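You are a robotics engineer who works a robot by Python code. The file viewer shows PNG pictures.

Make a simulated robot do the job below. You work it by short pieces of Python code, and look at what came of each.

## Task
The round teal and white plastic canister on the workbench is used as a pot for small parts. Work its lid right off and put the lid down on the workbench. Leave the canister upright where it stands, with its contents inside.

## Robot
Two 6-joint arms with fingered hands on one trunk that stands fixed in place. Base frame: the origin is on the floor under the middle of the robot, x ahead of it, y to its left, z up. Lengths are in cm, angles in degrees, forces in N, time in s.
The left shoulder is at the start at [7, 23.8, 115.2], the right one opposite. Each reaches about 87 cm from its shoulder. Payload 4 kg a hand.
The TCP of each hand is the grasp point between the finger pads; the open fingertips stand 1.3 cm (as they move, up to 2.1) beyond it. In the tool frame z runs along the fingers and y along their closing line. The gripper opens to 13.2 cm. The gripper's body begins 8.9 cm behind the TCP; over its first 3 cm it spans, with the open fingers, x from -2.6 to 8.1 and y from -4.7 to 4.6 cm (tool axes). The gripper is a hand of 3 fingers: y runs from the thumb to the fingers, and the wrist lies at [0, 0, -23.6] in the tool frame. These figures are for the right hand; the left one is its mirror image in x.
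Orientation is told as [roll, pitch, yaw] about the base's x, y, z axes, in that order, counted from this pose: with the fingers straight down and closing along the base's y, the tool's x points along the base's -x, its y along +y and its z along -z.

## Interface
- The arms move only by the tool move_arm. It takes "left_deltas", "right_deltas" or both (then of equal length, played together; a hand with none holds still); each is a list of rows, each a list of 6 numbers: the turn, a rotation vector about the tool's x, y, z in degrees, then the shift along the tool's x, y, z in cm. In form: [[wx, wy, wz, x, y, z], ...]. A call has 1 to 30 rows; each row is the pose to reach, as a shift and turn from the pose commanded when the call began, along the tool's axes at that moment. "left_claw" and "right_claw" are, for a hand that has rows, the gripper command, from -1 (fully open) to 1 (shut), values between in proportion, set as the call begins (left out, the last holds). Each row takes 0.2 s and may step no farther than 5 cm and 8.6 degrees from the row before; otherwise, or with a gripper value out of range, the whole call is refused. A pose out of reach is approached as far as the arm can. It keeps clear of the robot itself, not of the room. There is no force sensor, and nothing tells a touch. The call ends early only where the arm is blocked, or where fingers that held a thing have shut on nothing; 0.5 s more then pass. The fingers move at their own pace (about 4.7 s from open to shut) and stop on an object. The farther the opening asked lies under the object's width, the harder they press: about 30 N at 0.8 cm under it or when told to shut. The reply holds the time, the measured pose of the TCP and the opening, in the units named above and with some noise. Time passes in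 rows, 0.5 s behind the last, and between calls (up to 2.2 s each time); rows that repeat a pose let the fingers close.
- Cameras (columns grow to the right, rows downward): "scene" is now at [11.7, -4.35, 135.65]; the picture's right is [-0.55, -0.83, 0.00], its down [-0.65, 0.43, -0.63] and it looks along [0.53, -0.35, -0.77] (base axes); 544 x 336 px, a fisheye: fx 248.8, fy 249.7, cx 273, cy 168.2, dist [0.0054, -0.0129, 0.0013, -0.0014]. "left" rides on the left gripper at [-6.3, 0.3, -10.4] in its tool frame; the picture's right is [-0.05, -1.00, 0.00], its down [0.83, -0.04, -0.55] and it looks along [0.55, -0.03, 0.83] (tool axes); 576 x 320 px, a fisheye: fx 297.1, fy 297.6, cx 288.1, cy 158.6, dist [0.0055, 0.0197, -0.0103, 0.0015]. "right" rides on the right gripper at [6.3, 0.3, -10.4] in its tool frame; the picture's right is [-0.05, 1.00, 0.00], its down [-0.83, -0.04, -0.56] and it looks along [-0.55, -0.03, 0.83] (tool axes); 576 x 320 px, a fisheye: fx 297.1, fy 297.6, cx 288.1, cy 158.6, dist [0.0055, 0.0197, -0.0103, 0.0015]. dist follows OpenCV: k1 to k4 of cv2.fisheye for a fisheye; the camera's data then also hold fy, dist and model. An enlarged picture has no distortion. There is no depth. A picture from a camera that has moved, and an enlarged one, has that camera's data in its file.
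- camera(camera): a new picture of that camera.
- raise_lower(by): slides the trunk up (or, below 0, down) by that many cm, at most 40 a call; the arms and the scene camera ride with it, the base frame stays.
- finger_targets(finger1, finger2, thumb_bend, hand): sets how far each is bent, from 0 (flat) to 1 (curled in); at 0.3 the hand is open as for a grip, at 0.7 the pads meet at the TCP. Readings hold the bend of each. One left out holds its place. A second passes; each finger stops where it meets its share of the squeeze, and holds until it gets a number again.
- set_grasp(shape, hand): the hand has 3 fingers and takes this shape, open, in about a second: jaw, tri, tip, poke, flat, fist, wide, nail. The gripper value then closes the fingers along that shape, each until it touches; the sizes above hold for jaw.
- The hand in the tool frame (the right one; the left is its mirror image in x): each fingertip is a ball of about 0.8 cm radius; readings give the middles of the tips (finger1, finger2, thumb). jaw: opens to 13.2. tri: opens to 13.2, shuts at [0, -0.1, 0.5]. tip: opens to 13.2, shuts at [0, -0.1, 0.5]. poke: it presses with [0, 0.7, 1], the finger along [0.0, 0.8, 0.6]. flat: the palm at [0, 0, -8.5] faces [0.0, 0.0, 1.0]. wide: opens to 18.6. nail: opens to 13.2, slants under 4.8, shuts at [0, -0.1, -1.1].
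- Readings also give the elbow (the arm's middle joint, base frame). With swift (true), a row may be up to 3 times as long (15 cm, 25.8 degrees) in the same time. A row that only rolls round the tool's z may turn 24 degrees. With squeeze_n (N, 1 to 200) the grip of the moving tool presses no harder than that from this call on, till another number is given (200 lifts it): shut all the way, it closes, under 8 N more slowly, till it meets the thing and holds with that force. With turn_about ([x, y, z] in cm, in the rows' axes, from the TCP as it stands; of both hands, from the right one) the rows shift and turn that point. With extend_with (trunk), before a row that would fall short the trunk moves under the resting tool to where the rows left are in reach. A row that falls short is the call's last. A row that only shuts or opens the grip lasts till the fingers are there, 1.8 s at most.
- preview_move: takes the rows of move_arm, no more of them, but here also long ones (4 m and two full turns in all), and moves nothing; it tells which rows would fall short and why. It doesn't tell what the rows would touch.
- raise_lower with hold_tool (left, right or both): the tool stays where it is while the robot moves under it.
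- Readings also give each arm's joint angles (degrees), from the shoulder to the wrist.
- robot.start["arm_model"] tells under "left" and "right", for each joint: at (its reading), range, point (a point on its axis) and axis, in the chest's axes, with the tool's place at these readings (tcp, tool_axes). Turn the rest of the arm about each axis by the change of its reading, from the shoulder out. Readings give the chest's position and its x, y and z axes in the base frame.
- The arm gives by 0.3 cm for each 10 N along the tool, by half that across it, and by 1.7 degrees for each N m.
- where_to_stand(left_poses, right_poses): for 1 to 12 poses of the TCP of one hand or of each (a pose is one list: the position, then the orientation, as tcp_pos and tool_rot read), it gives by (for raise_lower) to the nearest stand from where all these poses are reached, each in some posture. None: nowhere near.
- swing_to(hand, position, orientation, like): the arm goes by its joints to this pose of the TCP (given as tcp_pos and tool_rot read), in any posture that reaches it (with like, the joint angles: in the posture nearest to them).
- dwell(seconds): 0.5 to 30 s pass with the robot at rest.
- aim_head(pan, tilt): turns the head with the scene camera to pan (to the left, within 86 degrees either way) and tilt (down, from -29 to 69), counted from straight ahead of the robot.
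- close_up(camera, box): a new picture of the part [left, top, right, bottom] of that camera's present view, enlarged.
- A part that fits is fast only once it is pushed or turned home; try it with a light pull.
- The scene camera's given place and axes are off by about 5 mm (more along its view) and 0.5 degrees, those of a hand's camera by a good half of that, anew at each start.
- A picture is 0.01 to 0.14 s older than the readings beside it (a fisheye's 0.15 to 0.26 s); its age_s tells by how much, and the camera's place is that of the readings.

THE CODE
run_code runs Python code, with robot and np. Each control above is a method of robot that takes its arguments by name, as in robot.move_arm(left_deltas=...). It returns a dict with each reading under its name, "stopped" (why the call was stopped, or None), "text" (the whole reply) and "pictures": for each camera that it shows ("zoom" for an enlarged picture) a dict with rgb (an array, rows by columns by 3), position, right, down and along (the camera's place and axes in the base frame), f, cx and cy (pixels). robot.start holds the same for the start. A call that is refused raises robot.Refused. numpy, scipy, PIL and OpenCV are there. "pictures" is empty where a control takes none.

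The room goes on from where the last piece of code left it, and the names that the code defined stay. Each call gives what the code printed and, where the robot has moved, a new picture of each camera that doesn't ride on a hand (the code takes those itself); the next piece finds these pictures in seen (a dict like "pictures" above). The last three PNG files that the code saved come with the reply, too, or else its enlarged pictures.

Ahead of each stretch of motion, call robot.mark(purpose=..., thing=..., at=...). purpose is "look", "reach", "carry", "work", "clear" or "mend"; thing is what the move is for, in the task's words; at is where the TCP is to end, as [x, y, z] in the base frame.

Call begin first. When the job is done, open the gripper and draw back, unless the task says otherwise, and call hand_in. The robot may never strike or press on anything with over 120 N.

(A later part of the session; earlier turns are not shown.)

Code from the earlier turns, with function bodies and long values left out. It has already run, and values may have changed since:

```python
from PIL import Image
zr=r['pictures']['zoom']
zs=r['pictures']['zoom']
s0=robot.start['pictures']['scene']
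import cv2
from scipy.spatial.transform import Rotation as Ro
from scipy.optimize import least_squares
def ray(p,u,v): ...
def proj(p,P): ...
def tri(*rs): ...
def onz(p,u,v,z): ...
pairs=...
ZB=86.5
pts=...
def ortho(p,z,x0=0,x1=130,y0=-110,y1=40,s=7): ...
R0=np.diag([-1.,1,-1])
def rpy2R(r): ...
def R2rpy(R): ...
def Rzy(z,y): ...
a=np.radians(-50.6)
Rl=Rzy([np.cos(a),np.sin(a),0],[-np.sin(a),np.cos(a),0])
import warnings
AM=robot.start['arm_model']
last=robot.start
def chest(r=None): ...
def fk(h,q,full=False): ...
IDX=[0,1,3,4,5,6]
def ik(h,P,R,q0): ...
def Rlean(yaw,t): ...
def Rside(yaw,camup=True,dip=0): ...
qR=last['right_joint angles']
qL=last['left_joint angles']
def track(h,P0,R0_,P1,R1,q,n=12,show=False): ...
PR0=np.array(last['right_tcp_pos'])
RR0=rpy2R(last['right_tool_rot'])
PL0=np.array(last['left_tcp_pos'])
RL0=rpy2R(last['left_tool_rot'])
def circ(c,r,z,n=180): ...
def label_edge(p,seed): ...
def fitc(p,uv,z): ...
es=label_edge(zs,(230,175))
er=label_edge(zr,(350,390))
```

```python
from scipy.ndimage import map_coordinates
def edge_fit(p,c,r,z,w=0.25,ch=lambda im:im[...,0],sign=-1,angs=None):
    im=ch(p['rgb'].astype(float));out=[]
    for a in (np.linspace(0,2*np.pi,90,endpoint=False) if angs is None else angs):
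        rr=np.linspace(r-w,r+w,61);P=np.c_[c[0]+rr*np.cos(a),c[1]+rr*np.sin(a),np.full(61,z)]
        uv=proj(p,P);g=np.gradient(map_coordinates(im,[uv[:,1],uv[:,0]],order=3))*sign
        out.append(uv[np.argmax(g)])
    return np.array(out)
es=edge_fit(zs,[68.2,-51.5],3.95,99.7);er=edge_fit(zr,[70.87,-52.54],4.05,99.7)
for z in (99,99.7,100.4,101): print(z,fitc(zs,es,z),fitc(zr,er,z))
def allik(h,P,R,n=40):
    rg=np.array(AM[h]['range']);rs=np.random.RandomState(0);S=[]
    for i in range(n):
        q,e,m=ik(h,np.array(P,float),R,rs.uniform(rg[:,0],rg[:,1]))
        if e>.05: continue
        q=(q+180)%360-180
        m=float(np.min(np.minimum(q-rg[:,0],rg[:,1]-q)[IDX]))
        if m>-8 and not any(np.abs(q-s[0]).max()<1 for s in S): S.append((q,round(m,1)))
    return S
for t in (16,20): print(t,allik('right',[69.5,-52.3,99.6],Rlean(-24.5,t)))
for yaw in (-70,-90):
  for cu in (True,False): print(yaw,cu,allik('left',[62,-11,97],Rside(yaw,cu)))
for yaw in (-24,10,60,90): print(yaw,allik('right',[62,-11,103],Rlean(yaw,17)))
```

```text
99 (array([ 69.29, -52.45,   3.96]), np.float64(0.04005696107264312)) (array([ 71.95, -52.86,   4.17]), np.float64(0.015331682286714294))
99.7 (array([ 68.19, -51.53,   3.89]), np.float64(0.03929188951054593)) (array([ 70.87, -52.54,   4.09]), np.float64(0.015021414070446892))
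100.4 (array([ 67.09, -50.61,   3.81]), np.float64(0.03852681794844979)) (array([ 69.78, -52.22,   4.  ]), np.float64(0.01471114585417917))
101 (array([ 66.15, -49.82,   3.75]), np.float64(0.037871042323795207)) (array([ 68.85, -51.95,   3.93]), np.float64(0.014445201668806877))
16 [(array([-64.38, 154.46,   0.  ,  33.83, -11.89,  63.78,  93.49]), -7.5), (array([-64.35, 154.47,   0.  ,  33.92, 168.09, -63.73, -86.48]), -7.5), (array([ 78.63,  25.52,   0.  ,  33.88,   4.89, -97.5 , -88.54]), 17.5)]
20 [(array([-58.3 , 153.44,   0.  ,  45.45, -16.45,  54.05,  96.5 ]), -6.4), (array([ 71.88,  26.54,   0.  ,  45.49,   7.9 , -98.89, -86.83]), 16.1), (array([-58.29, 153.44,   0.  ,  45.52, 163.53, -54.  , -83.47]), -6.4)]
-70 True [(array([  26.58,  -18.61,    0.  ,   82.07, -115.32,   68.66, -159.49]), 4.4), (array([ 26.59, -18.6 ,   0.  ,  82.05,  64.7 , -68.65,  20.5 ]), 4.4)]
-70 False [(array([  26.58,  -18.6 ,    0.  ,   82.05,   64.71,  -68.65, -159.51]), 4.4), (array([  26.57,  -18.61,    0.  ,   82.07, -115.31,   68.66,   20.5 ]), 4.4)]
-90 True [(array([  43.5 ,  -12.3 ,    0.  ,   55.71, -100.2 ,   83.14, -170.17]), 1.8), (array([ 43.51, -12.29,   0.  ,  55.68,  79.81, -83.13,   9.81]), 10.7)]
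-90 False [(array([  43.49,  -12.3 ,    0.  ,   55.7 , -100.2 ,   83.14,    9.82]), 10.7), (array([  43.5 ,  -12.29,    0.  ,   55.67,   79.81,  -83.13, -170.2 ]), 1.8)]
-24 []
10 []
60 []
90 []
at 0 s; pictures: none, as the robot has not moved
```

```python
qRd=np.array([75,26,0,40,6,-98,-87.]);qLd=np.array([30,-15,0,70,70,-75,15.])
for dz in (0,8,14):
    print('trunk',dz)
    for t in (13,15,17):
        print(' grasp',t,*ik('right',np.array([69.8,-52.3,99.6-dz]),Rlean(-24.5,t),qRd))
    print(' place',*ik('right',np.array([59.5,-43.5,88-dz]),Rlean(-35,6),qRd))
    for H in ([58,-12],[62,-12],[66,-14]):
        for yaw in (-24.5,20,60,80):
            q,e,m=ik('right',np.array([*H,103.5-dz]),Rlean(yaw,15),qRd);print('  R',H,yaw,q,round(e,1),round(m,1))
        for yaw in (-65,-85):
            q,e,m=ik('left',np.array([*H,96-dz]),Rside(yaw),qLd);print('  L',H,yaw,q,round(e,1),round(m,1))
```

```text
trunk 0
 grasp 13 [ 91.4   24.35   0.    10.74  -0.6  -88.74 -89.93] 0.12899618165551233 8.744370536980469
 grasp 15 [ 82.6   24.95   0.    26.71   3.09 -94.96 -89.15] 7.289034616767141e-14 20.039257116390303
 grasp 17 [ 77.89  25.49   0.    35.06   5.13 -96.99 -88.29] 5.943309291223392e-14 18.006773583290936
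 place [  45.28   25.41    0.     75.94   17.79 -116.99  -63.61] 4.0798559370535327e-14 -1.9900381711581474
  R [58, -12] -24.5 [  56.06  -24.45    0.     90.78  -33.15 -132.72  -72.37] 0.0 -17.7
  R [58, -12] 20 [  55.69  -17.3     0.     94.42  -11.32 -135.69 -106.  ] 0.0 -20.7
  R [58, -12] 60 [  58.58  -10.47    0.     88.76    9.36 -137.95 -133.97] 0.0 -23.0
  R [58, -12] 80 [  60.91   -8.57    0.     83.35   15.56 -138.92 -150.37] 0.0 -23.9
  L [58, -12] -65 [ 14.98 -26.17   0.    94.56  55.38 -68.47  20.57] 0.0 -3.2
  L [58, -12] -85 [ 30.07 -16.53   0.    75.28  72.61 -81.07  16.1 ] 0.0 6.5
  R [62, -12] -24.5 [  61.27  -20.65    0.     79.71  -25.34 -128.07  -66.44] 0.0 -13.1
  R [62, -12] 20 [  60.36  -14.56    0.     83.56   -6.53 -129.59 -103.01] 0.0 -14.6
  R [62, -12] 60 [  63.58   -8.87    0.     76.95   10.5  -131.07 -134.75] 0.0 -16.1
  R [62, -12] 80 [  66.42   -7.3     0.     70.57   15.44 -131.75 -152.53] 0.0 -16.8
  L [62, -12] -65 [ 22.71 -22.21   0.    84.69  59.65 -64.31  19.82] 0.0 0.8
  L [62, -12] -85 [ 38.65 -14.26   0.    61.71  76.42 -78.41  11.27] 0.0 8.7
  R [66, -14] -24.5 [  66.83  -15.4     0.     68.43  -18.1  -122.59  -63.48] 0.0 -7.6
  R [66, -14] 20 [  65.62   -9.94    0.     72.1    -1.36 -123.3  -102.32] 0.0 -8.3
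  R [66, -14] 60 [  69.59   -5.28    0.     63.58   12.6  -123.91 -137.25] 0.0 -8.9
  R [66, -14] 80 [  73.36   -4.11    0.     55.29   16.19 -123.92 -156.43] 0.0 -8.9
  L [66, -14] -65 [ 31.29 -21.31   0.    71.34  62.98 -59.16  16.05] 0.0 1.7
  L [66, -14] -85 [ 50.85 -14.18   0.    40.15  80.59 -74.24   1.93] 0.0 8.8
trunk 8
 grasp 13 [ 78.27  24.82   0.    20.39   4.75 -86.68 -89.  ] 4.7701907002964816e-14 18.38815027396273
 grasp 15 [ 72.1   25.39   0.    31.29   7.27 -89.9  -87.82] 1.0579016303955794e-13 25.10499273260767
 grasp 17 [ 68.1   25.89   0.    38.12   8.89 -91.01 -86.81] 3.75167561071497e-14 23.992167579691866
 place [  38.67   24.19    0.     72.05   17.34 -106.65  -63.74] 4.37052333074181e-14 8.346450610612251
  R [58, -12] -24.5 [  44.33  -25.87    0.     94.    -34.41 -123.77  -72.46] 0.0 -8.8
  R [58, -12] 20 [  44.1   -18.33    0.     97.61  -13.61 -127.25 -108.47] 0.0 -12.3
  R [58, -12] 60 [  47.59  -11.03    0.     92.      5.85 -130.73 -138.2 ] 0.0 -15.7
  R [58, -12] 80 [  50.26   -8.99    0.     86.66   11.69 -132.28 -154.99] 0.0 -17.3
  L [58, -12] -65 [ 12.72 -21.95   0.    83.89  64.84 -62.95   7.92] 0.0 1.1
  L [58, -12] -85 [ 28.86 -14.44   0.    63.01  76.86 -78.53   2.64] 0.0 8.6
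  R [62, -12] -24.5 [  50.33  -21.66    0.     83.08  -27.16 -120.28  -66.85] 0.0 -5.3
  R [62, -12] 20 [  49.53  -15.29    0.     86.86   -8.75 -122.13 -105.15] 0.0 -7.1
  R [62, -12] 60 [  53.2    -9.28    0.     80.39    7.77 -124.58 -138.02] 0.0 -9.6
  R [62, -12] 80 [  56.27   -7.61    0.     74.19   12.58 -125.77 -155.97] 0.0 -10.8
  L [62, -12] -65 [ 20.88 -19.07   0.    73.44  69.15 -59.79   5.98] 0.0 3.9
  L [62, -12] -85 [ 39.24 -12.62   0.    46.46  81.11 -76.37  -3.66] 0.0 10.4
  R [66, -14] -24.5 [  56.47  -16.05    0.     72.13  -19.81 -115.88  -63.77] 0.0 -0.9
  R [66, -14] 20 [  55.36  -10.37    0.     75.67   -3.06 -116.72 -103.9 ] 0.0 -1.7
  R [66, -14] 60 [  59.59   -5.49    0.     67.48   10.83 -118.14 -139.56] 0.0 -3.1
  R [66, -14] 80 [  63.4    -4.27    0.     59.67   14.47 -118.71 -158.74] 0.0 -3.7
  L [66, -14] -65 [ 30.65 -18.65   0.    58.43  73.74 -55.38   0.54] 0.0 4.3
  L [66, -14] -85 [ 58.99 -12.89   0.    10.73  89.23 -71.48 -20.42] 0.6 8.7
trunk 14
 grasp 13 [ 77.62  24.38   0.    10.75   4.94 -76.28 -89.38] 0.07544392299772965 8.745554009607588
 grasp 15 [ 68.35  24.99   0.    27.25   8.46 -82.39 -87.72] 1.6694446274114855e-14 25.253506297304995
 grasp 17 [ 63.8   25.48   0.    34.99  10.13 -83.87 -86.54] 3.811513165674935e-14 31.13456934762027
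 place [ 35.69  22.64   0.    66.22  16.11 -97.97 -64.64] 5.992859532815118e-14 17.02939312807635
  R [58, -12] -24.5 [  36.76  -25.88    0.     94.03  -33.58 -116.3   -71.24] 0.0 -2.9
  R [58, -12] 20 [  36.5   -18.34    0.     97.64  -13.71 -119.71 -109.2 ] 0.0 -4.7
  R [58, -12] 60 [  40.41  -11.03    0.     92.04    4.37 -123.87 -140.7 ] 0.0 -8.9
  R [58, -12] 80 [  43.37   -9.      0.     86.69    9.74 -125.83 -157.97] 0.0 -10.8
  L [58, -12] -65 [ 13.35 -18.93   0.    72.86  73.29 -59.57  -3.35] 0.0 4.1
  L [58, -12] -85 [ 31.2  -12.8    0.    48.57  81.18 -76.66  -9.66] 0.0 10.2
  R [62, -12] -24.5 [  43.36  -21.67    0.     83.12  -27.14 -113.39  -66.1 ] 0.0 1.3
  R [62, -12] 20 [  42.54  -15.3     0.     86.9    -9.27 -115.22 -106.03] 0.0 -0.2
  R [62, -12] 60 [  46.57   -9.28    0.     80.43    6.46 -118.26 -140.19] 0.0 -3.3
  R [62, -12] 80 [  49.88   -7.61    0.     74.22   11.01 -119.78 -158.45] 0.0 -4.8
  L [62, -12] -65 [ 22.13 -16.72   0.    61.21  78.08 -57.2   -6.62] 0.0 6.3
  L [62, -12] -85 [ 48.28 -11.22   0.    19.01  88.27 -74.81 -22.79] 0.0 11.8
  R [66, -14] -24.5 [  50.03  -16.06    0.     72.16  -20.15 -109.51  -63.22] 0.0 5.5
  R [66, -14] 20 [  48.9   -10.37    0.     75.7    -3.69 -110.34 -104.72] 0.0 4.7
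  R [66, -14] 60 [  53.43   -5.5     0.     67.52    9.84 -112.25 -141.36] 0.0 2.8
  R [66, -14] 80 [  57.45   -4.27    0.     59.71   13.37 -113.08 -160.73] 0.0 1.9
  L [66, -14] -65 [ 34.   -16.56   0.    42.43  85.11 -53.56 -15.07] 0.0 6.4
  L [66, -14] -85 [ 54.31 -12.82   0.    10.73  89.22 -67.85 -25.06] 2.4 8.7
at 0 s; pictures: none, as the robot has not moved
```

```python
r=robot.close_up(camera='scene',box=[365,20,465,105]);zf=r['pictures']['zoom']
im=cv2.resize(zf['rgb'],None,fx=2,fy=2,interpolation=cv2.INTER_CUBIC)
def tips(r,h):
    P=np.array(r[h+'_tcp_pos']);R=rpy2R(r[h+'_tool_rot']);return P+np.array(r[h+'_fingertips'])@R.T
def drawball(im,p,c,rad=.8,s=2,col=(255,0,0)):
    d=c-p['position'];d/=np.linalg.norm(d);a=np.cross(d,[.1,.2,1]);a/=np.linalg.norm(a);b=np.cross(d,a)
    t=np.linspace(0,6.3,40);drawl(im,p,c+rad*(np.outer(np.cos(t),a)+np.outer(np.sin(t),b)),s,col)
def drawl(im,p,P,s=2,col=(255,0,0)):
    uv=(proj(p,P)+.5)*s-.5;cv2.polylines(im,[np.round(uv*16).astype(np.int32)],False,col,1,cv2.LINE_AA,4)
for c in tips(last,'right'): drawball(im,zf,c)
Image.fromarray(im).save('a.png')
im=cv2.resize(right0['rgb'],None,fx=2,fy=2,interpolation=cv2.INTER_CUBIC)
for c in tips(last,'right'): drawball(im,right0,c)
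Image.fromarray(im).save('b.png')
print('drawer label',tri(ray(s0,1195/3,45/3),ray(right0,45/2,600/2)))
for z in (110,115,120): print(onz(s0,782/3,22/3,z),onz(s0,1140/3,68/3,z))
print('wall foot',onz(s0,318/3,905/3,0),onz(s0,440/3,640/3,0),onz(s0,60/3,770/3,0))
```

```text
drawer label (array([ 61.17, -93.25, 116.18]), [0.6, 0.6])
[101.19 -57.63 110.  ] [ 66.91 -90.8  110.  ]
[ 83.74 -47.25 115.  ] [ 56.15 -73.95 115.  ]
[ 66.3  -36.86 120.  ] [ 45.39 -57.1  120.  ]
wall foot [73.37 74.74  0.  ] [118.22  26.64   0.  ] [140.88 160.97   0.  ]
at 0 s; pictures: a.png, b.png
```

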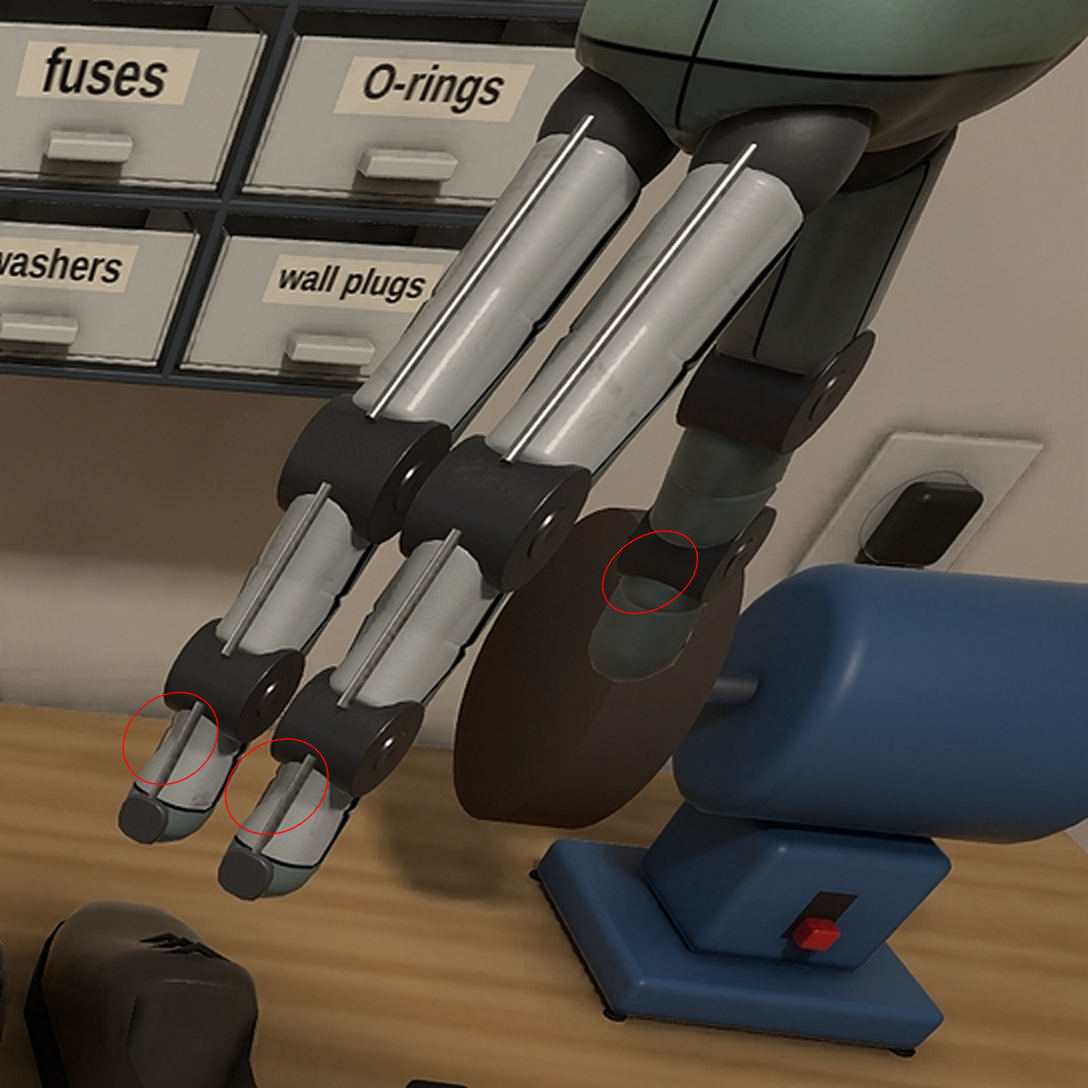

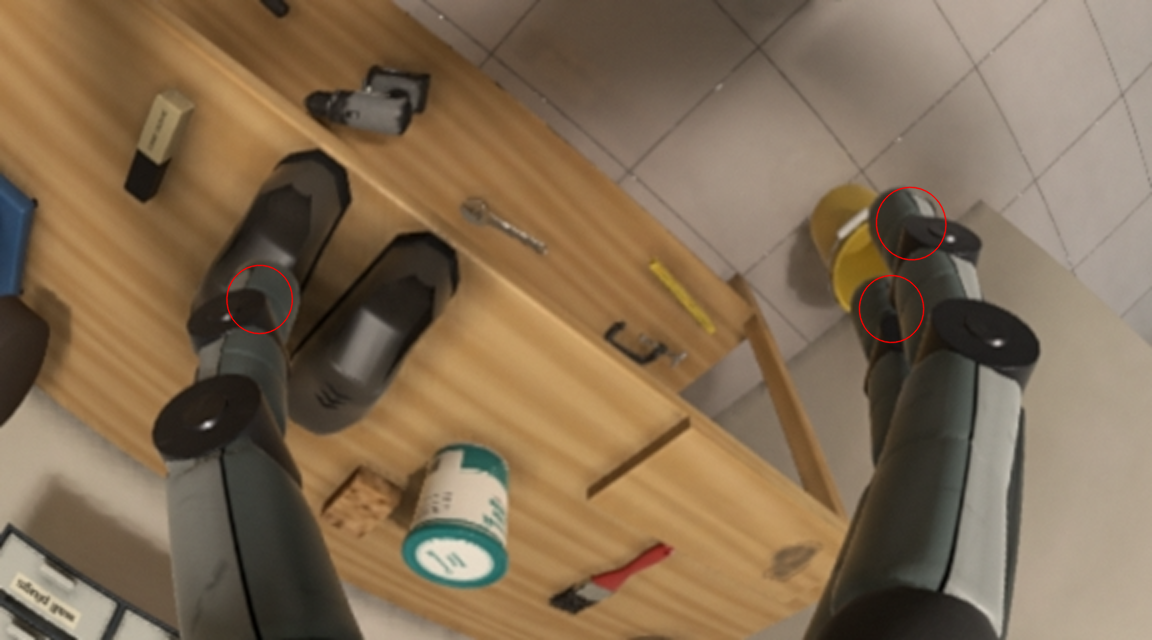

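```python
def adj(p,x):
    q=dict(p);A=np.c_[p['right'],p['down'],p['along']];A2=A@Ro.from_rotvec(np.radians(x[3:6])).as_matrix()
    q['position']=p['position']+A@x[:3];q['right'],q['down'],q['along']=A2.T;return q
T=tips(last,'right');obsT=np.array([[280,848],[172,795],[638,640]])/2-.25
def res(x):
    a=x[:6];b=x[6:12];c=x[12:16];o=[a[:3]/[.5,.5,.9],a[3:]/.5,b[:3]/[.2,.2,.35],b[3:]/.3]
    o.append((proj(adj(zf,a),T)-obsT).ravel()/5)
    for p,e in((adj(zs,a),es),(adj(zr,b),er)):
        P=np.array([onz(p,u,v,c[2]) for u,v in e[::5]]);o.append((np.linalg.norm(P[:,:2]-c[:2],axis=1)-c[3])/.03)
    for k,(u,v) in pairs.items():
        o1,d1=ray(adj(zs,a),u[0]/2-.25,u[1]/2-.25);o2,d2=ray(adj(zr,b),v[0]/2-.25,v[1]/2-.25);n=np.cross(d1,d2)
        o.append([(o1-o2)@n/np.linalg.norm(n)/.08])
    return np.concatenate(o)
s=least_squares(res,np.r_[np.zeros(12),70.4,-52.4,100,4.05]);print(s.x,s.cost,np.sqrt(np.diag(np.linalg.inv(s.jac.T@s.jac))))
xs_,xr_=s.x[:6],s.x[6:12];C0=s.x[12:15]
for k,(u,v) in pairs.items(): print(k,tri(ray(adj(zs,xs_),u[0]/2-.25,u[1]/2-.25),ray(adj(zr,xr_),v[0]/2-.25,v[1]/2-.25)))
dz=12
for t in (15,16,17):
    R=Rlean(-24.5,t);G=C0-[0,0,.9]-R[:,2]*1.0
    print(t,G,ik('right',G-[0,0,dz],R,qRd),ik('right',G-11*R[:,2]-[0,0,dz],R,qRd))
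print(ik('right',np.array([66,-14,103.5-dz]),Rlean(-55,16),qRd),ik('left',np.array([66.4,-15,96-dz]),Rside(-68,False),[35,-16,0,45,-98,60,-12]))
R=Rlean(-24.5,16)
print(robot.where_to_stand(right_poses=[[*G,*R2rpy(R)],[66,-14,103.5,*R2rpy(Rlean(-55,16))],[59.5,-43.5,88.5,*R2rpy(Rlean(-30,8))]],left_poses=[[66.4,-15,96,*R2rpy(Rside(-68,False,1))]]*3)['text'])
```

```text
[ -0.3   -0.61  -0.17   0.43   0.41  -0.53   0.01   0.08  -0.14   0.27
   0.    -0.03  69.   -52.01 100.72   3.94] 5.266439196496099 [0.28 0.23 0.44 0.11 0.23 0.26 0.2  0.15 0.24 0.13 0.2  0.23 0.95 0.5
 0.54 0.07]
lidc (array([ 69.01, -52.05, 100.63]), [0.01, 0.01])
labelcorner (array([ 64.27, -51.66,  89.57]), [0.0, 0.0])
corner2 (array([ 64.23, -51.63,  92.35]), [0.01, 0.01])
bubble (array([ 66.14, -48.35,  91.05]), [0.0, 0.0])
R (array([ 65.67, -48.36,  95.15]), [0.03, 0.03])
blockbot (array([ 68.23, -65.41,  88.22]), [0.01, 0.01])
lid r (array([ 67.53, -51.98, 100.78]), [0.02, 0.02])
15 [ 68.77 -51.91 100.78] (array([ 64.6 ,  26.05,   0.  ,  39.67,  10.31, -91.29, -86.24]), 7.287432723161847e-14, 23.706537145782804) (array([  67.63,   27.47,    0.  ,   54.32,   10.64, -108.72,  -85.01]), 4.832336576673795e-14, 6.279528701504603)
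16 [ 68.75 -51.9  100.78] (array([ 62.92,  26.3 ,   0.  ,  42.46,  10.98, -91.5 , -85.71]), 5.0864425881606596e-14, 23.50224120729756) (array([  65.92,   27.87,    0.  ,   57.2 ,   11.55, -108.98,  -84.32]), 3.474262649687576e-14, 6.021286698735324)
17 [ 68.74 -51.89 100.77] (array([ 61.35,  26.54,   0.  ,  45.01,  11.58, -91.57, -85.19]), 4.630874072058407e-14, 23.429130169355105) (array([  64.28,   28.27,    0.  ,   59.92,   12.43, -109.13,  -83.61]), 4.280173814966435e-14, 5.869803080106536)
(array([  56.34,  -17.99,    0.  ,   63.15,  -27.02, -112.45,  -32.64]), 4.549995978419275e-14, 2.5485827960996943) (array([ 37.54, -16.87,   0.  ,  40.2 , -96.11,  55.69, -13.03]), 3.2744918561183644e-14, 6.127638645252524)
by: None
at 0 s; pictures: scene
```

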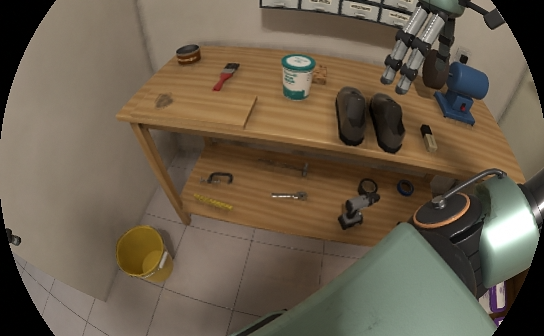

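```python
def w(h,P,R): return robot.where_to_stand(**{h+'_poses':[[float(v) for v in [*P,*R2rpy(R)]]]})['text']
for t in (12,14,16): print('g',t,w('right',G,Rlean(-24.5,t)))
for yaw in (-55,-24,10): print('h',yaw,w('right',[66,-14,103.5],Rlean(yaw,15)),w('right',[68,-16,103.5],Rlean(yaw,15)))
print('p',w('right',[59.5,-43.5,89.5],Rlean(-30,8)))
for H in ([66.4,-15,96],[68,-16,96],[64,-12,96]):
  for yaw in (-60,-68,-76):
    print('l',H,yaw,w('left',H,Rside(yaw,False,1)),w('left',H,Rside(yaw,True,1)),w('left',np.array(H)-[0,0,14],Rside(yaw,False,1)))
```

```text
g 12 by: None
g 14 by: None
g 16 by: None
h -55 by: 10.0 by: 10.0
h -24 by: 10.0 by: 10.0
h 10 by: 10.0 by: 10.0
p by: 10.0
l [66.4, -15, 96] -60 by: -50.0 by: -50.0 by: None
l [66.4, -15, 96] -68 by: -40.0 by: -40.0 by: -50.0
l [66.4, -15, 96] -76 by: -20.0 by: -20.0 by: -40.0
l [68, -16, 96] -60 by: -40.0 by: -40.0 by: None
l [68, -16, 96] -68 by: -40.0 by: -40.0 by: -50.0
l [68, -16, 96] -76 by: -20.0 by: -20.0 by: -30.0
l [64, -12, 96] -60 by: -40.0 by: -40.0 by: None
l [64, -12, 96] -68 by: -40.0 by: -40.0 by: -50.0
l [64, -12, 96] -76 by: -20.0 by: -20.0 by: -40.0
at 0 s; pictures: scene
```

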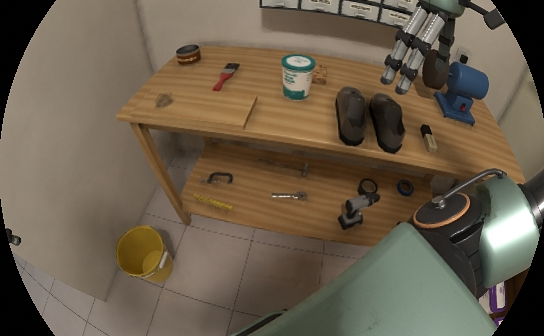

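```python
cmd={'right':(PR0.copy(),RR0.copy()),'left':(PL0.copy(),RL0.copy())}
def row(h,P,R):
    P0,R0_=cmd[h];return [float(v) for v in np.r_[np.degrees(Ro.from_matrix(R0_.T@R).as_rotvec()),R0_.T@(np.array(P)-P0)]]
def pv(h,P,R): return robot.preview_move(**{h+'_deltas':[row(h,P,R)]})
for t in (14,17,20,24):
    r=pv('right',G-[0,0,10],Rlean(-24.5,t));print(t,r['text'],w('right',G,Rlean(-24.5,t)))
print({k:v for k,v in r.items() if k!='text'})
for yaw in (-68,-80,-90):
    print(yaw,pv('left',[66,-14,86],Rside(yaw,False,1))['text'])
```

```text
14 right hand would fall short: row 1 (row 1: joint 2 at its end (1 is at the shoulder); short by 11.1 cm and 6.0 degrees; another posture of the arm reaches the last pose; with extend_with the robot looks for a place from which the rows are in reach)
right fingertips at the last pose, as now bent (base frame): [[70.7, -44.9, 90.0], [72.9, -45.8, 90.6], [65.6, -58.9, 90.4]] by: None
17 right hand would fall short: row 1 (row 1: joint 2 at its end (1 is at the shoulder); short by 9.5 cm and 4.0 degrees; another posture of the arm reaches the last pose; with extend_with the robot looks for a place from which the rows are in reach)
right fingertips at the last pose, as now bent (base frame): [[70.8, -44.9, 90.0], [72.9, -45.8, 90.7], [65.6, -58.9, 90.4]] by: None
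20 right hand would fall short: row 1 (row 1: joint 2 at its end (1 is at the shoulder); short by 8.3 cm and 5.0 degrees; another posture of the arm reaches the last pose; with extend_with the robot looks for a place from which the rows are in reach)
right fingertips at the last pose, as now bent (base frame): [[70.8, -44.9, 89.9], [72.9, -45.8, 90.8], [65.6, -58.9, 90.5]] by: 0.0
24 right hand would fall short: row 1 (row 1: joint 2 at its end (1 is at the shoulder); short by 6.5 cm and 4.0 degrees; another posture of the arm reaches the last pose; with extend_with the robot looks for a place from which the rows are in reach)
right fingertips at the last pose, as now bent (base frame): [[70.9, -44.9, 89.9], [72.9, -45.8, 90.9], [65.7, -58.9, 90.5]] by: 0.0
{'stopped': None, 'right hand would fall short': 'row 1 (row 1: joint 2 at its end (1 is at the shoulder); short by 6.5 cm and 4.0 degrees; another posture of the arm reaches the last pose; with extend_with the robot looks for a place from which the rows are in reach)', 'right fingertips at the last pose, as now bent (base frame)': [[70.9, -44.9, 89.9], [72.9, -45.8, 90.9], [65.7, -58.9, 90.5]], 'pictures': {}}
-68 left hand would fall short: row 1 (row 1: joint 2 at its end (1 is at the shoulder); short by 60.6 cm and 132.0 degrees; the last pose is in reach with the trunk moved by 5.0 cm; with extend_with the robot looks for a place from which the rows are in reach)
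left fingertips at the last pose, as now bent (base frame): [[59.3, -17.2, 85.0], [59.3, -17.3, 87.4], [73.0, -11.6, 86.3]]
-80 left hand would fall short: row 1 (row 1: joint 2 at its end (1 is at the shoulder); short by 60.7 cm and 125.0 degrees; another posture of the arm reaches the last pose; with extend_with the robot looks for a place from which the rows are in reach)
left fingertips at the last pose, as now bent (base frame): [[58.7, -15.8, 85.0], [58.7, -15.8, 87.4], [73.4, -13.1, 86.3]]
-90 left hand would fall short: row 1 (row 1: joint 2 at its end (1 is at the shoulder); short by 60.7 cm and 119.0 degrees; the last pose is in reach with the trunk moved by -10.0 cm; with extend_with the robot looks for a place from which the rows are in reach)
left fingertips at the last pose, as now bent (base frame): [[58.5, -14.5, 85.0], [58.5, -14.5, 87.4], [73.4, -14.4, 86.3]]
at 0 s; pictures: scene
```

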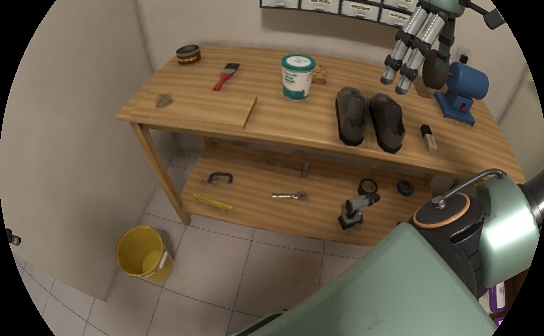

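```python
def ok(h,P,R):
    t=pv(h,P,R)['text'];return 'Y' if ('another posture' in t or 'fall short' not in t) else 'n'
qLb=np.array([35,-16,0,45,-98,60,-12.])
dz=12
for H in ([62,-10],[62,-13],[65,-10],[65,-13],[67,-12]):
    for yaw in (-65,-72,-80,-88):
        P=np.array([*H,97-dz])+Rside(yaw)[:,2]*.8
        q,e,m=ik('left',P,Rside(yaw,False),qLb);print('L',H,yaw,q,round(e,1),ok('left',P,Rside(yaw,False)))
    for yaw in (-55,-24,20):
        P=np.array([*H,103.5-dz])
        q,e,m=ik('right',P,Rlean(yaw,14),qRd);print('   R',H,yaw,q,round(e,1),ok('right',P,Rlean(yaw,14)))
```

```text
L [62, -10] -65 [  21.52  -16.28    0.     68.   -105.3    59.      0.38] 0.0 n
L [62, -10] -72 [  27.07  -13.89    0.     60.43 -101.53   65.24   -1.94] 0.0 n
L [62, -10] -80 [ 34.74 -11.81   0.    48.73 -97.86  72.32  -6.16] 0.0 Y
L [62, -10] -88 [ 46.09 -10.34   0.    29.3  -94.6   79.09 -14.28] 0.0 Y
   R [62, -10] -55 [  50.77  -24.47    0.     72.11  -32.55 -117.09  -33.35] 0.0 n
   R [62, -10] -24 [  46.57  -23.7     0.     80.72  -27.91 -115.45  -65.16] 0.0 n
   R [62, -10] 20 [  45.65  -18.17    0.     84.71  -11.91 -117.15 -105.11] 0.0 n
L [62, -13] -65 [  22.52  -19.53    0.     65.03 -107.24   56.92   -1.37] 0.0 n
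L [62, -13] -72 [  28.24  -16.97    0.     57.37 -103.29   63.01   -3.58] 0.0 n
L [62, -13] -80 [ 36.33 -14.66   0.    45.08 -99.09  69.83  -8.  ] 0.0 Y
L [62, -13] -88 [ 50.26 -12.88   0.    20.84 -94.    76.11 -18.55] 0.0 Y
   R [62, -13] -55 [  49.84  -21.12    0.     75.32  -30.66 -118.42  -35.98] 0.0 n
   R [62, -13] -24 [  46.05  -19.81    0.     83.32  -24.88 -117.02  -66.94] 0.0 n
   R [62, -13] 20 [  45.37  -13.83    0.     86.51   -7.94 -118.6  -105.87] 0.0 n
L [65, -10] -65 [  28.41  -14.76    0.     58.   -101.23   57.3    -3.21] 0.0 n
L [65, -10] -72 [ 34.83 -12.6    0.    48.33 -97.36  63.8   -6.78] 0.0 Y
L [65, -10] -80 [ 45.53 -10.69   0.    30.23 -92.92  71.1  -14.4 ] 0.0 Y
L [65, -10] -88 [ 56.74  -9.85   0.    10.74 -91.33  76.03 -22.44] 1.2 n
   R [65, -10] -55 [  56.9   -21.75    0.     61.27  -27.42 -113.15  -29.39] 0.0 n
   R [65, -10] -24 [  51.97  -20.96    0.     71.19  -23.37 -111.94  -61.72] 0.0 n
   R [65, -10] 20 [  50.61  -16.03    0.     75.49   -8.68 -112.95 -103.07] 0.0 Y
L [65, -13] -65 [  29.79  -17.73    0.     54.56 -102.36   54.94   -5.22] 0.0 n
L [65, -13] -72 [ 36.55 -15.4    0.    44.41 -98.11  61.29  -8.94] 0.0 n
L [65, -13] -80 [ 49.5  -13.23   0.    22.15 -91.8   68.29 -18.76] 0.0 Y
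L [65, -13] -88 [ 56.7  -12.54   0.    10.74 -91.93  72.58 -22.38] 1.5 n
   R [65, -13] -55 [  55.57  -18.74    0.     64.89  -26.11 -114.46  -32.29] 0.0 Y
   R [65, -13] -24 [  51.15  -17.49    0.     73.99  -20.96 -113.32  -63.84] 0.0 Y
   R [65, -13] 20 [  50.13  -12.18    0.     77.4    -5.49 -114.26 -104.36] 0.0 Y
L [67, -12] -65 [ 34.75 -15.72   0.    47.32 -98.15  54.65  -8.25] 0.0 n
L [67, -12] -72 [ 43.04 -13.56   0.    33.84 -93.33  61.26 -13.86] 0.0 Y
L [67, -12] -80 [ 56.23 -12.06   0.    10.74 -88.34  67.33 -23.89] 0.8 n
L [67, -12] -88 [ 57.52 -11.6    0.    10.74 -92.    71.35 -21.51] 2.6 n
   R [67, -12] -55 [  60.45  -18.32    0.     55.45  -23.71 -110.59  -28.98] 0.0 Y
   R [67, -12] -24 [  55.19  -17.25    0.     66.07  -19.38 -109.87  -61.27] 0.0 Y
   R [67, -12] 20 [  53.79  -12.44    0.     70.05   -5.04 -110.57 -103.1 ] 0.0 Y
at 0 s; pictures: scene
```

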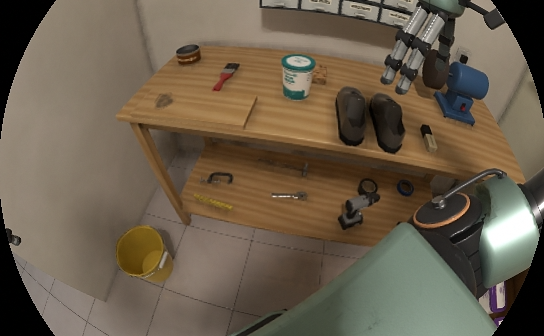

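```python
Rg=Rlean(-24.5,14.5);G=C0-[0,0,.9]-Rg[:,2]*1.0;Ppre=G-11.5*Rg[:,2]
qpre,e,m=ik('right',Ppre-[0,0,13],Rg,qRd);print(qpre,e,m)
L=lambda a:[round(float(v),3) for v in a]
robot.mark(purpose='reach',thing='canister lid',at=L(G))
r=robot.raise_lower(by=13);print(r['stopped'])
try:
    r=robot.swing_to(hand='right',position=L(Ppre),orientation=L(R2rpy(Rg)),like=L(qpre))
except robot.Refused as ex: print('refused',ex)
last=r;print(r['text'])
p1=robot.camera(camera='right')['pictures']['right']
Image.fromarray(p1['rgb']).resize((1152,640),Image.LANCZOS).save('a.png')
```

```text
[  67.48   27.42    0.     53.72   10.66 -108.48  -85.05] 4.768368704771515e-14 6.521200387365525
None
time: 11.1
left_tcp_pos: [40.94, 36.16, 122.67]
left_tool_rot: [-0.1, 0.0, -0.1]
left_width: 13.21
left_shape: jaw
left_bend: [0.3, 0.3, 0.3]
left_fingertips: [[-1.21, 7.35, 0.53], [1.16, 7.5, 0.49], [-0.01, -7.55, 0.45]]
left_joint angles: [-1.1, 146.5, 0.0, 112.6, -35.8, 70.0, -77.0]
left_elbow: [10.43, 41.35, 154.72]
right_tcp_pos: [66.31, -50.75, 111.93]
right_tool_rot: [0.2, -14.5, -24.7]
right_width: 13.19
right_shape: jaw
right_bend: [0.3, 0.3, 0.3]
right_fingertips: [[1.15, 7.37, 0.48], [-1.12, 7.42, 0.52], [-0.01, -7.51, 0.4]]
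right_joint angles: [67.1, 27.8, 0.0, 55.0, 11.3, -109.2, -84.8]
right_elbow: [34.53, -38.44, 120.07]
trunk travel left (down, up): [-72.8, 21.2]
chest position: [0.33, -0.07, 128.11]
chest axes: [[1.0, 0.0, -0.0027], [0.0, 1.0, 0.0002], [0.0027, -0.0002, 1.0]]
head pan, tilt: [-33.5, 50.7]
at 11 s; pictures: scene, a.png
```

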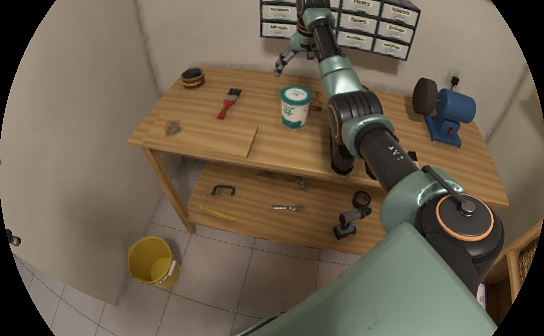

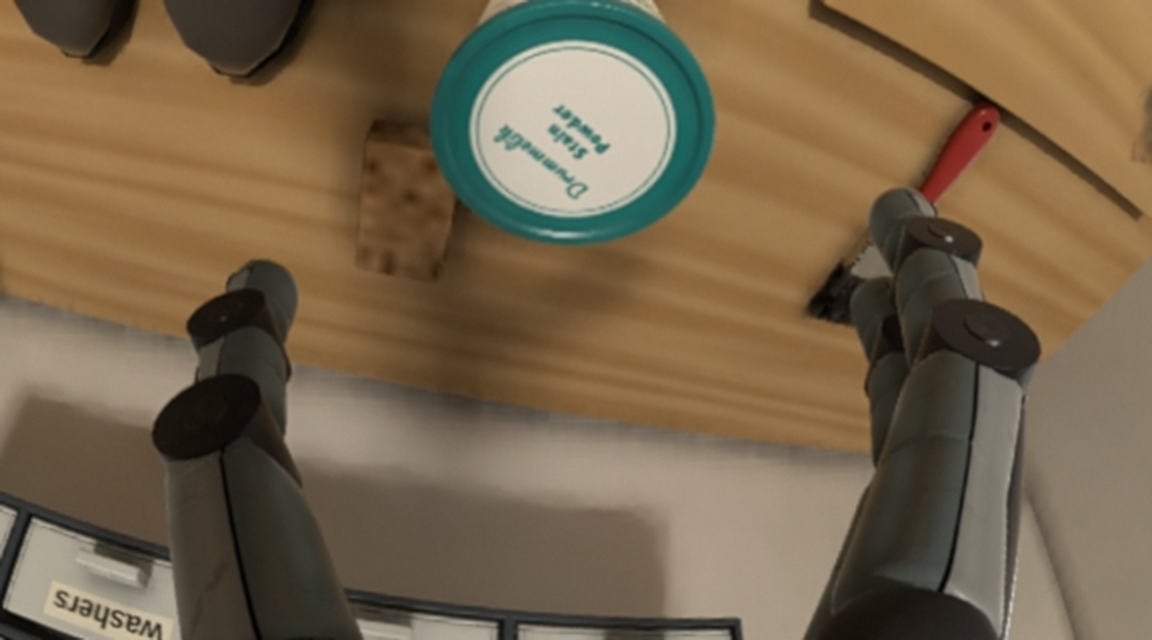

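```python
cmd['right']=(Ppre.copy(),Rg.copy());r1=last;s1=seen['scene']
zr1=robot.close_up(camera='right',box=[207,0,367,130])['pictures']['zoom']
zs1=robot.close_up(camera='scene',box=[255,50,335,130])['pictures']['zoom']
print(zr1['position'],p1['position'],zs1['position'])
e0=label_edge(zr1,tuple(np.round(proj(zr1,C0+[-2.6,.8,0])[0]).astype(int)));c,sd=fitc(zr1,e0,100.7);print(c,sd)
er1=edge_fit(zr1,c,c[2],100.7,w=.2);print(fitc(zr1,er1,100.7))
e0=label_edge(zs1,tuple(np.round(proj(adj(zs1,xs_),C0+[-2,2,0])[0]).astype(int)));c,sd=fitc(zs1,e0,100.7);print(c,sd)
es1=edge_fit(zs1,c,c[2]+.05,100.7,w=.25);print(fitc(zs1,es1,100.7))
obsR=np.array([[904,223],[884,310],[263,295]])/2-.25
def res(x,useS=True):
    a=x[:6];b=x[6:12];c=x[12:16];d=x[16:22];d2=x[22:28]
    o=[a[:3]/[.5,.5,.9],a[3:]/.5,b[:3]/[.25,.25,.4],b[3:]/.3,d[:3]/.1,d[3:]/.15,d2[:3]/.1,d2[3:]/.1]
    o.append((proj(adj(zf,a),T)-obsT).ravel()/5)
    o.append((proj(adj(right0,b),T)-obsR).ravel()/2.5)
    for p,e in((adj(zs,a),es),(adj(zr,b+d),er),(adj(zr1,b),er1),(adj(zs1,a+d2),es1)):
        P=np.array([onz(p,u,v,c[2]) for u,v in e[::5]]);o.append((np.linalg.norm(P[:,:2]-c[:2],axis=1)-c[3])/.04)
    for k,(u,v) in pairs.items():
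        o1,d1=ray(adj(zs,a),u[0]/2-.25,u[1]/2-.25);o2,d2_=ray(adj(zr,b+d),v[0]/2-.25,v[1]/2-.25);n=np.cross(d1,d2_)
        o.append([(o1-o2)@n/np.linalg.norm(n)/.08])
    return np.concatenate(o)
s=least_squares(res,np.r_[xs_,xr_,C0,3.95,np.zeros(12)]);print(s.x,s.cost,np.sqrt(np.diag(np.linalg.inv(s.jac.T@s.jac))))
xs_,xr_=s.x[:6],s.x[6:12];C0=s.x[12:15];rl=s.x[15];xr0=xr_+s.x[16:22];xs1=xs_+s.x[22:28]
for k,(u,v) in pairs.items(): print(k,tri(ray(adj(zs,xs_),u[0]/2-.25,u[1]/2-.25),ray(adj(zr,xr0),v[0]/2-.25,v[1]/2-.25)))
def overlay(p,x,name,C=None,rd=None,hs=()):
    C=C0 if C is None else C
    im=cv2.resize(p['rgb'],None,fx=2,fy=2,interpolation=cv2.INTER_CUBIC);q=adj(p,x)
    for rr,zz in prof: drawl(im,q,circ(C,rr,C[2]+zz))
    for h in hs:
        for c in tips(rd,h): drawball(im,q,c,col=(255,255,0))
    Image.fromarray(im).save(name)
k=rl/3.95
prof=[(rl,0),(5.4*k,0),(5.4*k,-.9),(4.5*k,-12.3)]
overlay(zs,xs_,'a.png');overlay(zr1,xr_,'b.png');overlay(zs1,xs1,'c.png',rd=last,hs=['right'])
```

```text
[ 58.59 -46.84 120.54] [ 58.59 -46.84 120.54] [ 11.95  -4.37 148.59]
[ 69.19 -52.14   3.94] 0.007768858283811801
(array([ 69.19, -52.14,   3.96]), np.float64(0.004848007219125519))
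[ 67.09 -50.44   3.75] 0.04429756049279057
(array([ 67.09, -50.44,   3.82]), np.float64(0.04075320620435488))
[ -0.37  -0.6   -0.25   0.51   0.42  -0.47   0.05   0.06  -0.21   0.19
  -0.01  -0.04  69.04 -52.01 100.85   3.95  -0.01   0.03  -0.03   0.01
  -0.02   0.01   0.     0.01  -0.02   0.     0.01   0.  ] 5.885980555182451 [0.22 0.13 0.2  0.09 0.14 0.18 0.09 0.07 0.12 0.17 0.19 0.17 0.13 0.08
 0.13 0.01 0.09 0.08 0.09 0.12 0.13 0.14 0.08 0.08 0.09 0.06 0.06 0.09]
lidc (array([ 69.05, -52.05, 100.77]), [0.02, 0.02])
labelcorner (array([ 64.33, -51.67,  89.68]), [0.0, 0.0])
corner2 (array([ 64.29, -51.64,  92.47]), [0.0, 0.0])
bubble (array([ 66.2 , -48.35,  91.17]), [0.0, 0.0])
R (array([ 65.72, -48.37,  95.27]), [0.03, 0.03])
blockbot (array([ 68.29, -65.43,  88.34]), [0.02, 0.02])
lid r (array([ 67.57, -51.98, 100.91]), [0.02, 0.02])
at 11 s; pictures: a.png, b.png, c.png
```

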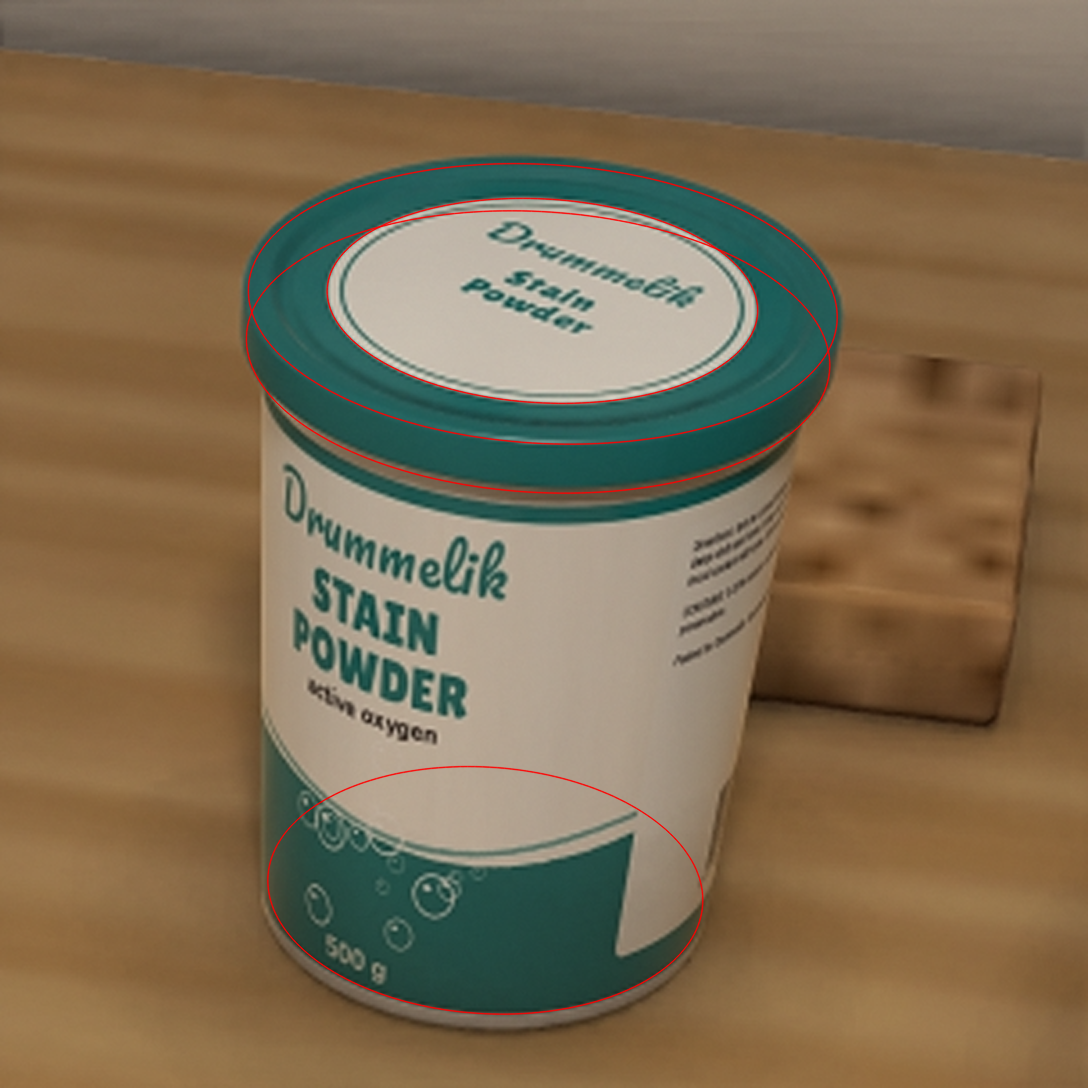

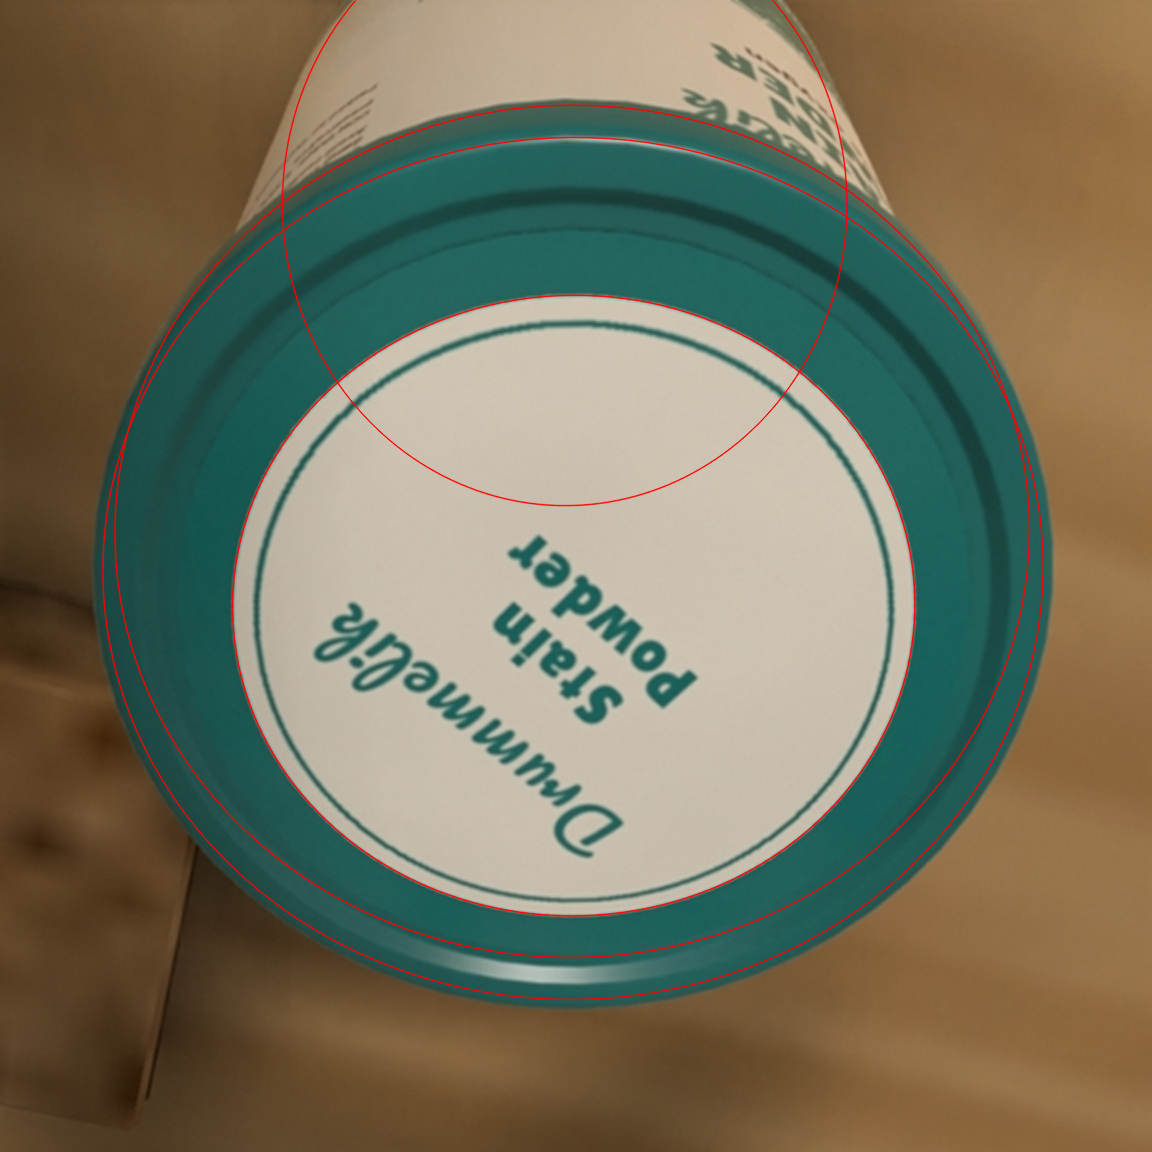

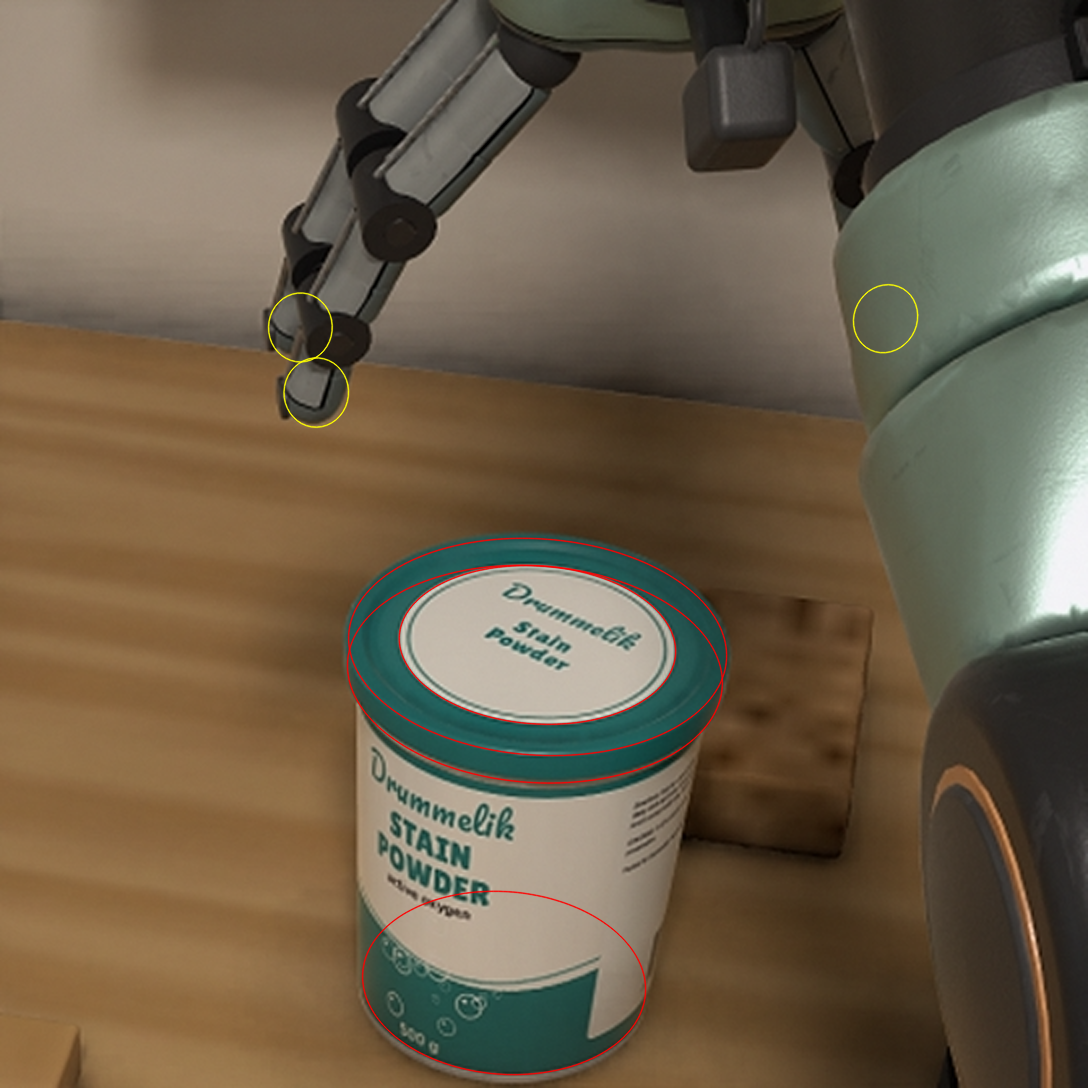

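```python
def ease(n):
    t=np.arange(1,n+1)/n;return .5-.5*np.cos(np.pi*t)
def line(h,P,R,n,start=None):
    P0,R0_=start or cmd[h];rv=Ro.from_matrix(R@R0_.T).as_rotvec()
    return [(P0+(np.array(P)-P0)*s,Ro.from_rotvec(rv*s).as_matrix()@R0_) for s in ease(n)]
def status(r):
    print('t',r['time'],'stopped',r['stopped'],'chest',r['chest position'])
    for h in('right','left'):
        P=np.array(r[h+'_tcp_pos']);R=rpy2R(r[h+'_tool_rot'])
        print(h,P,r[h+'_tool_rot'],'err',P-cmd[h][0],np.degrees(Ro.from_matrix(R@cmd[h][1].T).as_rotvec()),'w',r[h+'_width'],r[h+'_fingertips'],r[h+'_joint angles'])
def play(right=None,left=None,**kw):
    global last
    a={}
    for h,ps in(('right',right),('left',left)):
        if ps: a[h+'_deltas']=[row(h,P,R) for P,R in ps]
    r=robot.move_arm(**a,**kw);last=r
    for h,ps in(('right',right),('left',left)):
        if ps: cmd[h]=(np.array(ps[-1][0],float),ps[-1][1].copy())
    status(r)
    if r['stopped']: print(r['text'])
    return r
C0=np.array(C0);ZB=88.3
prof=[(rl,0),(5.5,0),(5.5,-.72),(4.6,-12.55)]
G=np.array([C0[0],C0[1],100.1])-Rg[:,2]*.93+Rg[:,1]*.05
robot.mark(purpose='reach',thing='canister lid',at=L(G))
r=play(right=line('right',G,Rg,8))
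if not r['stopped']:
    r=play(right=[cmd['right']],right_claw=1)
p2=robot.camera(camera='right')['pictures']['right'];overlay(p2,xr_,'a.png',rd=last,hs=['right'])
z=robot.close_up(camera='scene',box=[255,55,335,135])['pictures']['zoom'];overlay(z,xs1,'b.png',rd=last,hs=['right'])
```

```text
t 13.2 stopped None chest [0.34, -0.07, 128.11]
right [ 68.91 -51.84 100.95] [0.2, -14.5, -24.7] err [ 0.06  0.03 -0.05] [ 0.18 -0.08 -0.15] w 13.19 [[1.15, 7.37, 0.48], [-1.12, 7.42, 0.52], [-0.01, -7.51, 0.4]] [64.4, 26.2, 0.0, 39.1, 10.7, -90.9, -86.3]
left [ 40.93  36.16 122.67] [-0.1, 0.0, -0.1] err [-0.16 -0.14 13.1 ] [0. 0. 0.] w 13.21 [[-1.21, 7.35, 0.53], [1.16, 7.5, 0.49], [-0.01, -7.55, 0.45]] [-1.1, 146.4, 0.0, 112.6, -35.8, 70.0, -77.0]
t 15.7 stopped None chest [0.34, -0.11, 128.11]
right [ 68.88 -51.8  100.95] [0.2, -14.5, -24.7] err [ 0.03  0.07 -0.05] [ 0.18 -0.08 -0.15] w 10.12 [[1.22, 5.91, 0.53], [-1.21, 5.9, 0.47], [0.02, -6.09, 0.53]] [64.1, 26.1, 0.0, 39.6, 10.7, -91.1, -86.1]
left [ 40.94  36.13 122.68] [-0.1, 0.0, -0.1] err [-0.15 -0.17 13.11] [0. 0. 0.] w 13.21 [[-1.21, 7.35, 0.53], [1.16, 7.5, 0.49], [-0.01, -7.55, 0.45]] [-1.1, 146.4, 0.0, 112.6, -35.9, 70.1, -77.0]
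at 16 s; pictures: scene, a.png, b.png
```

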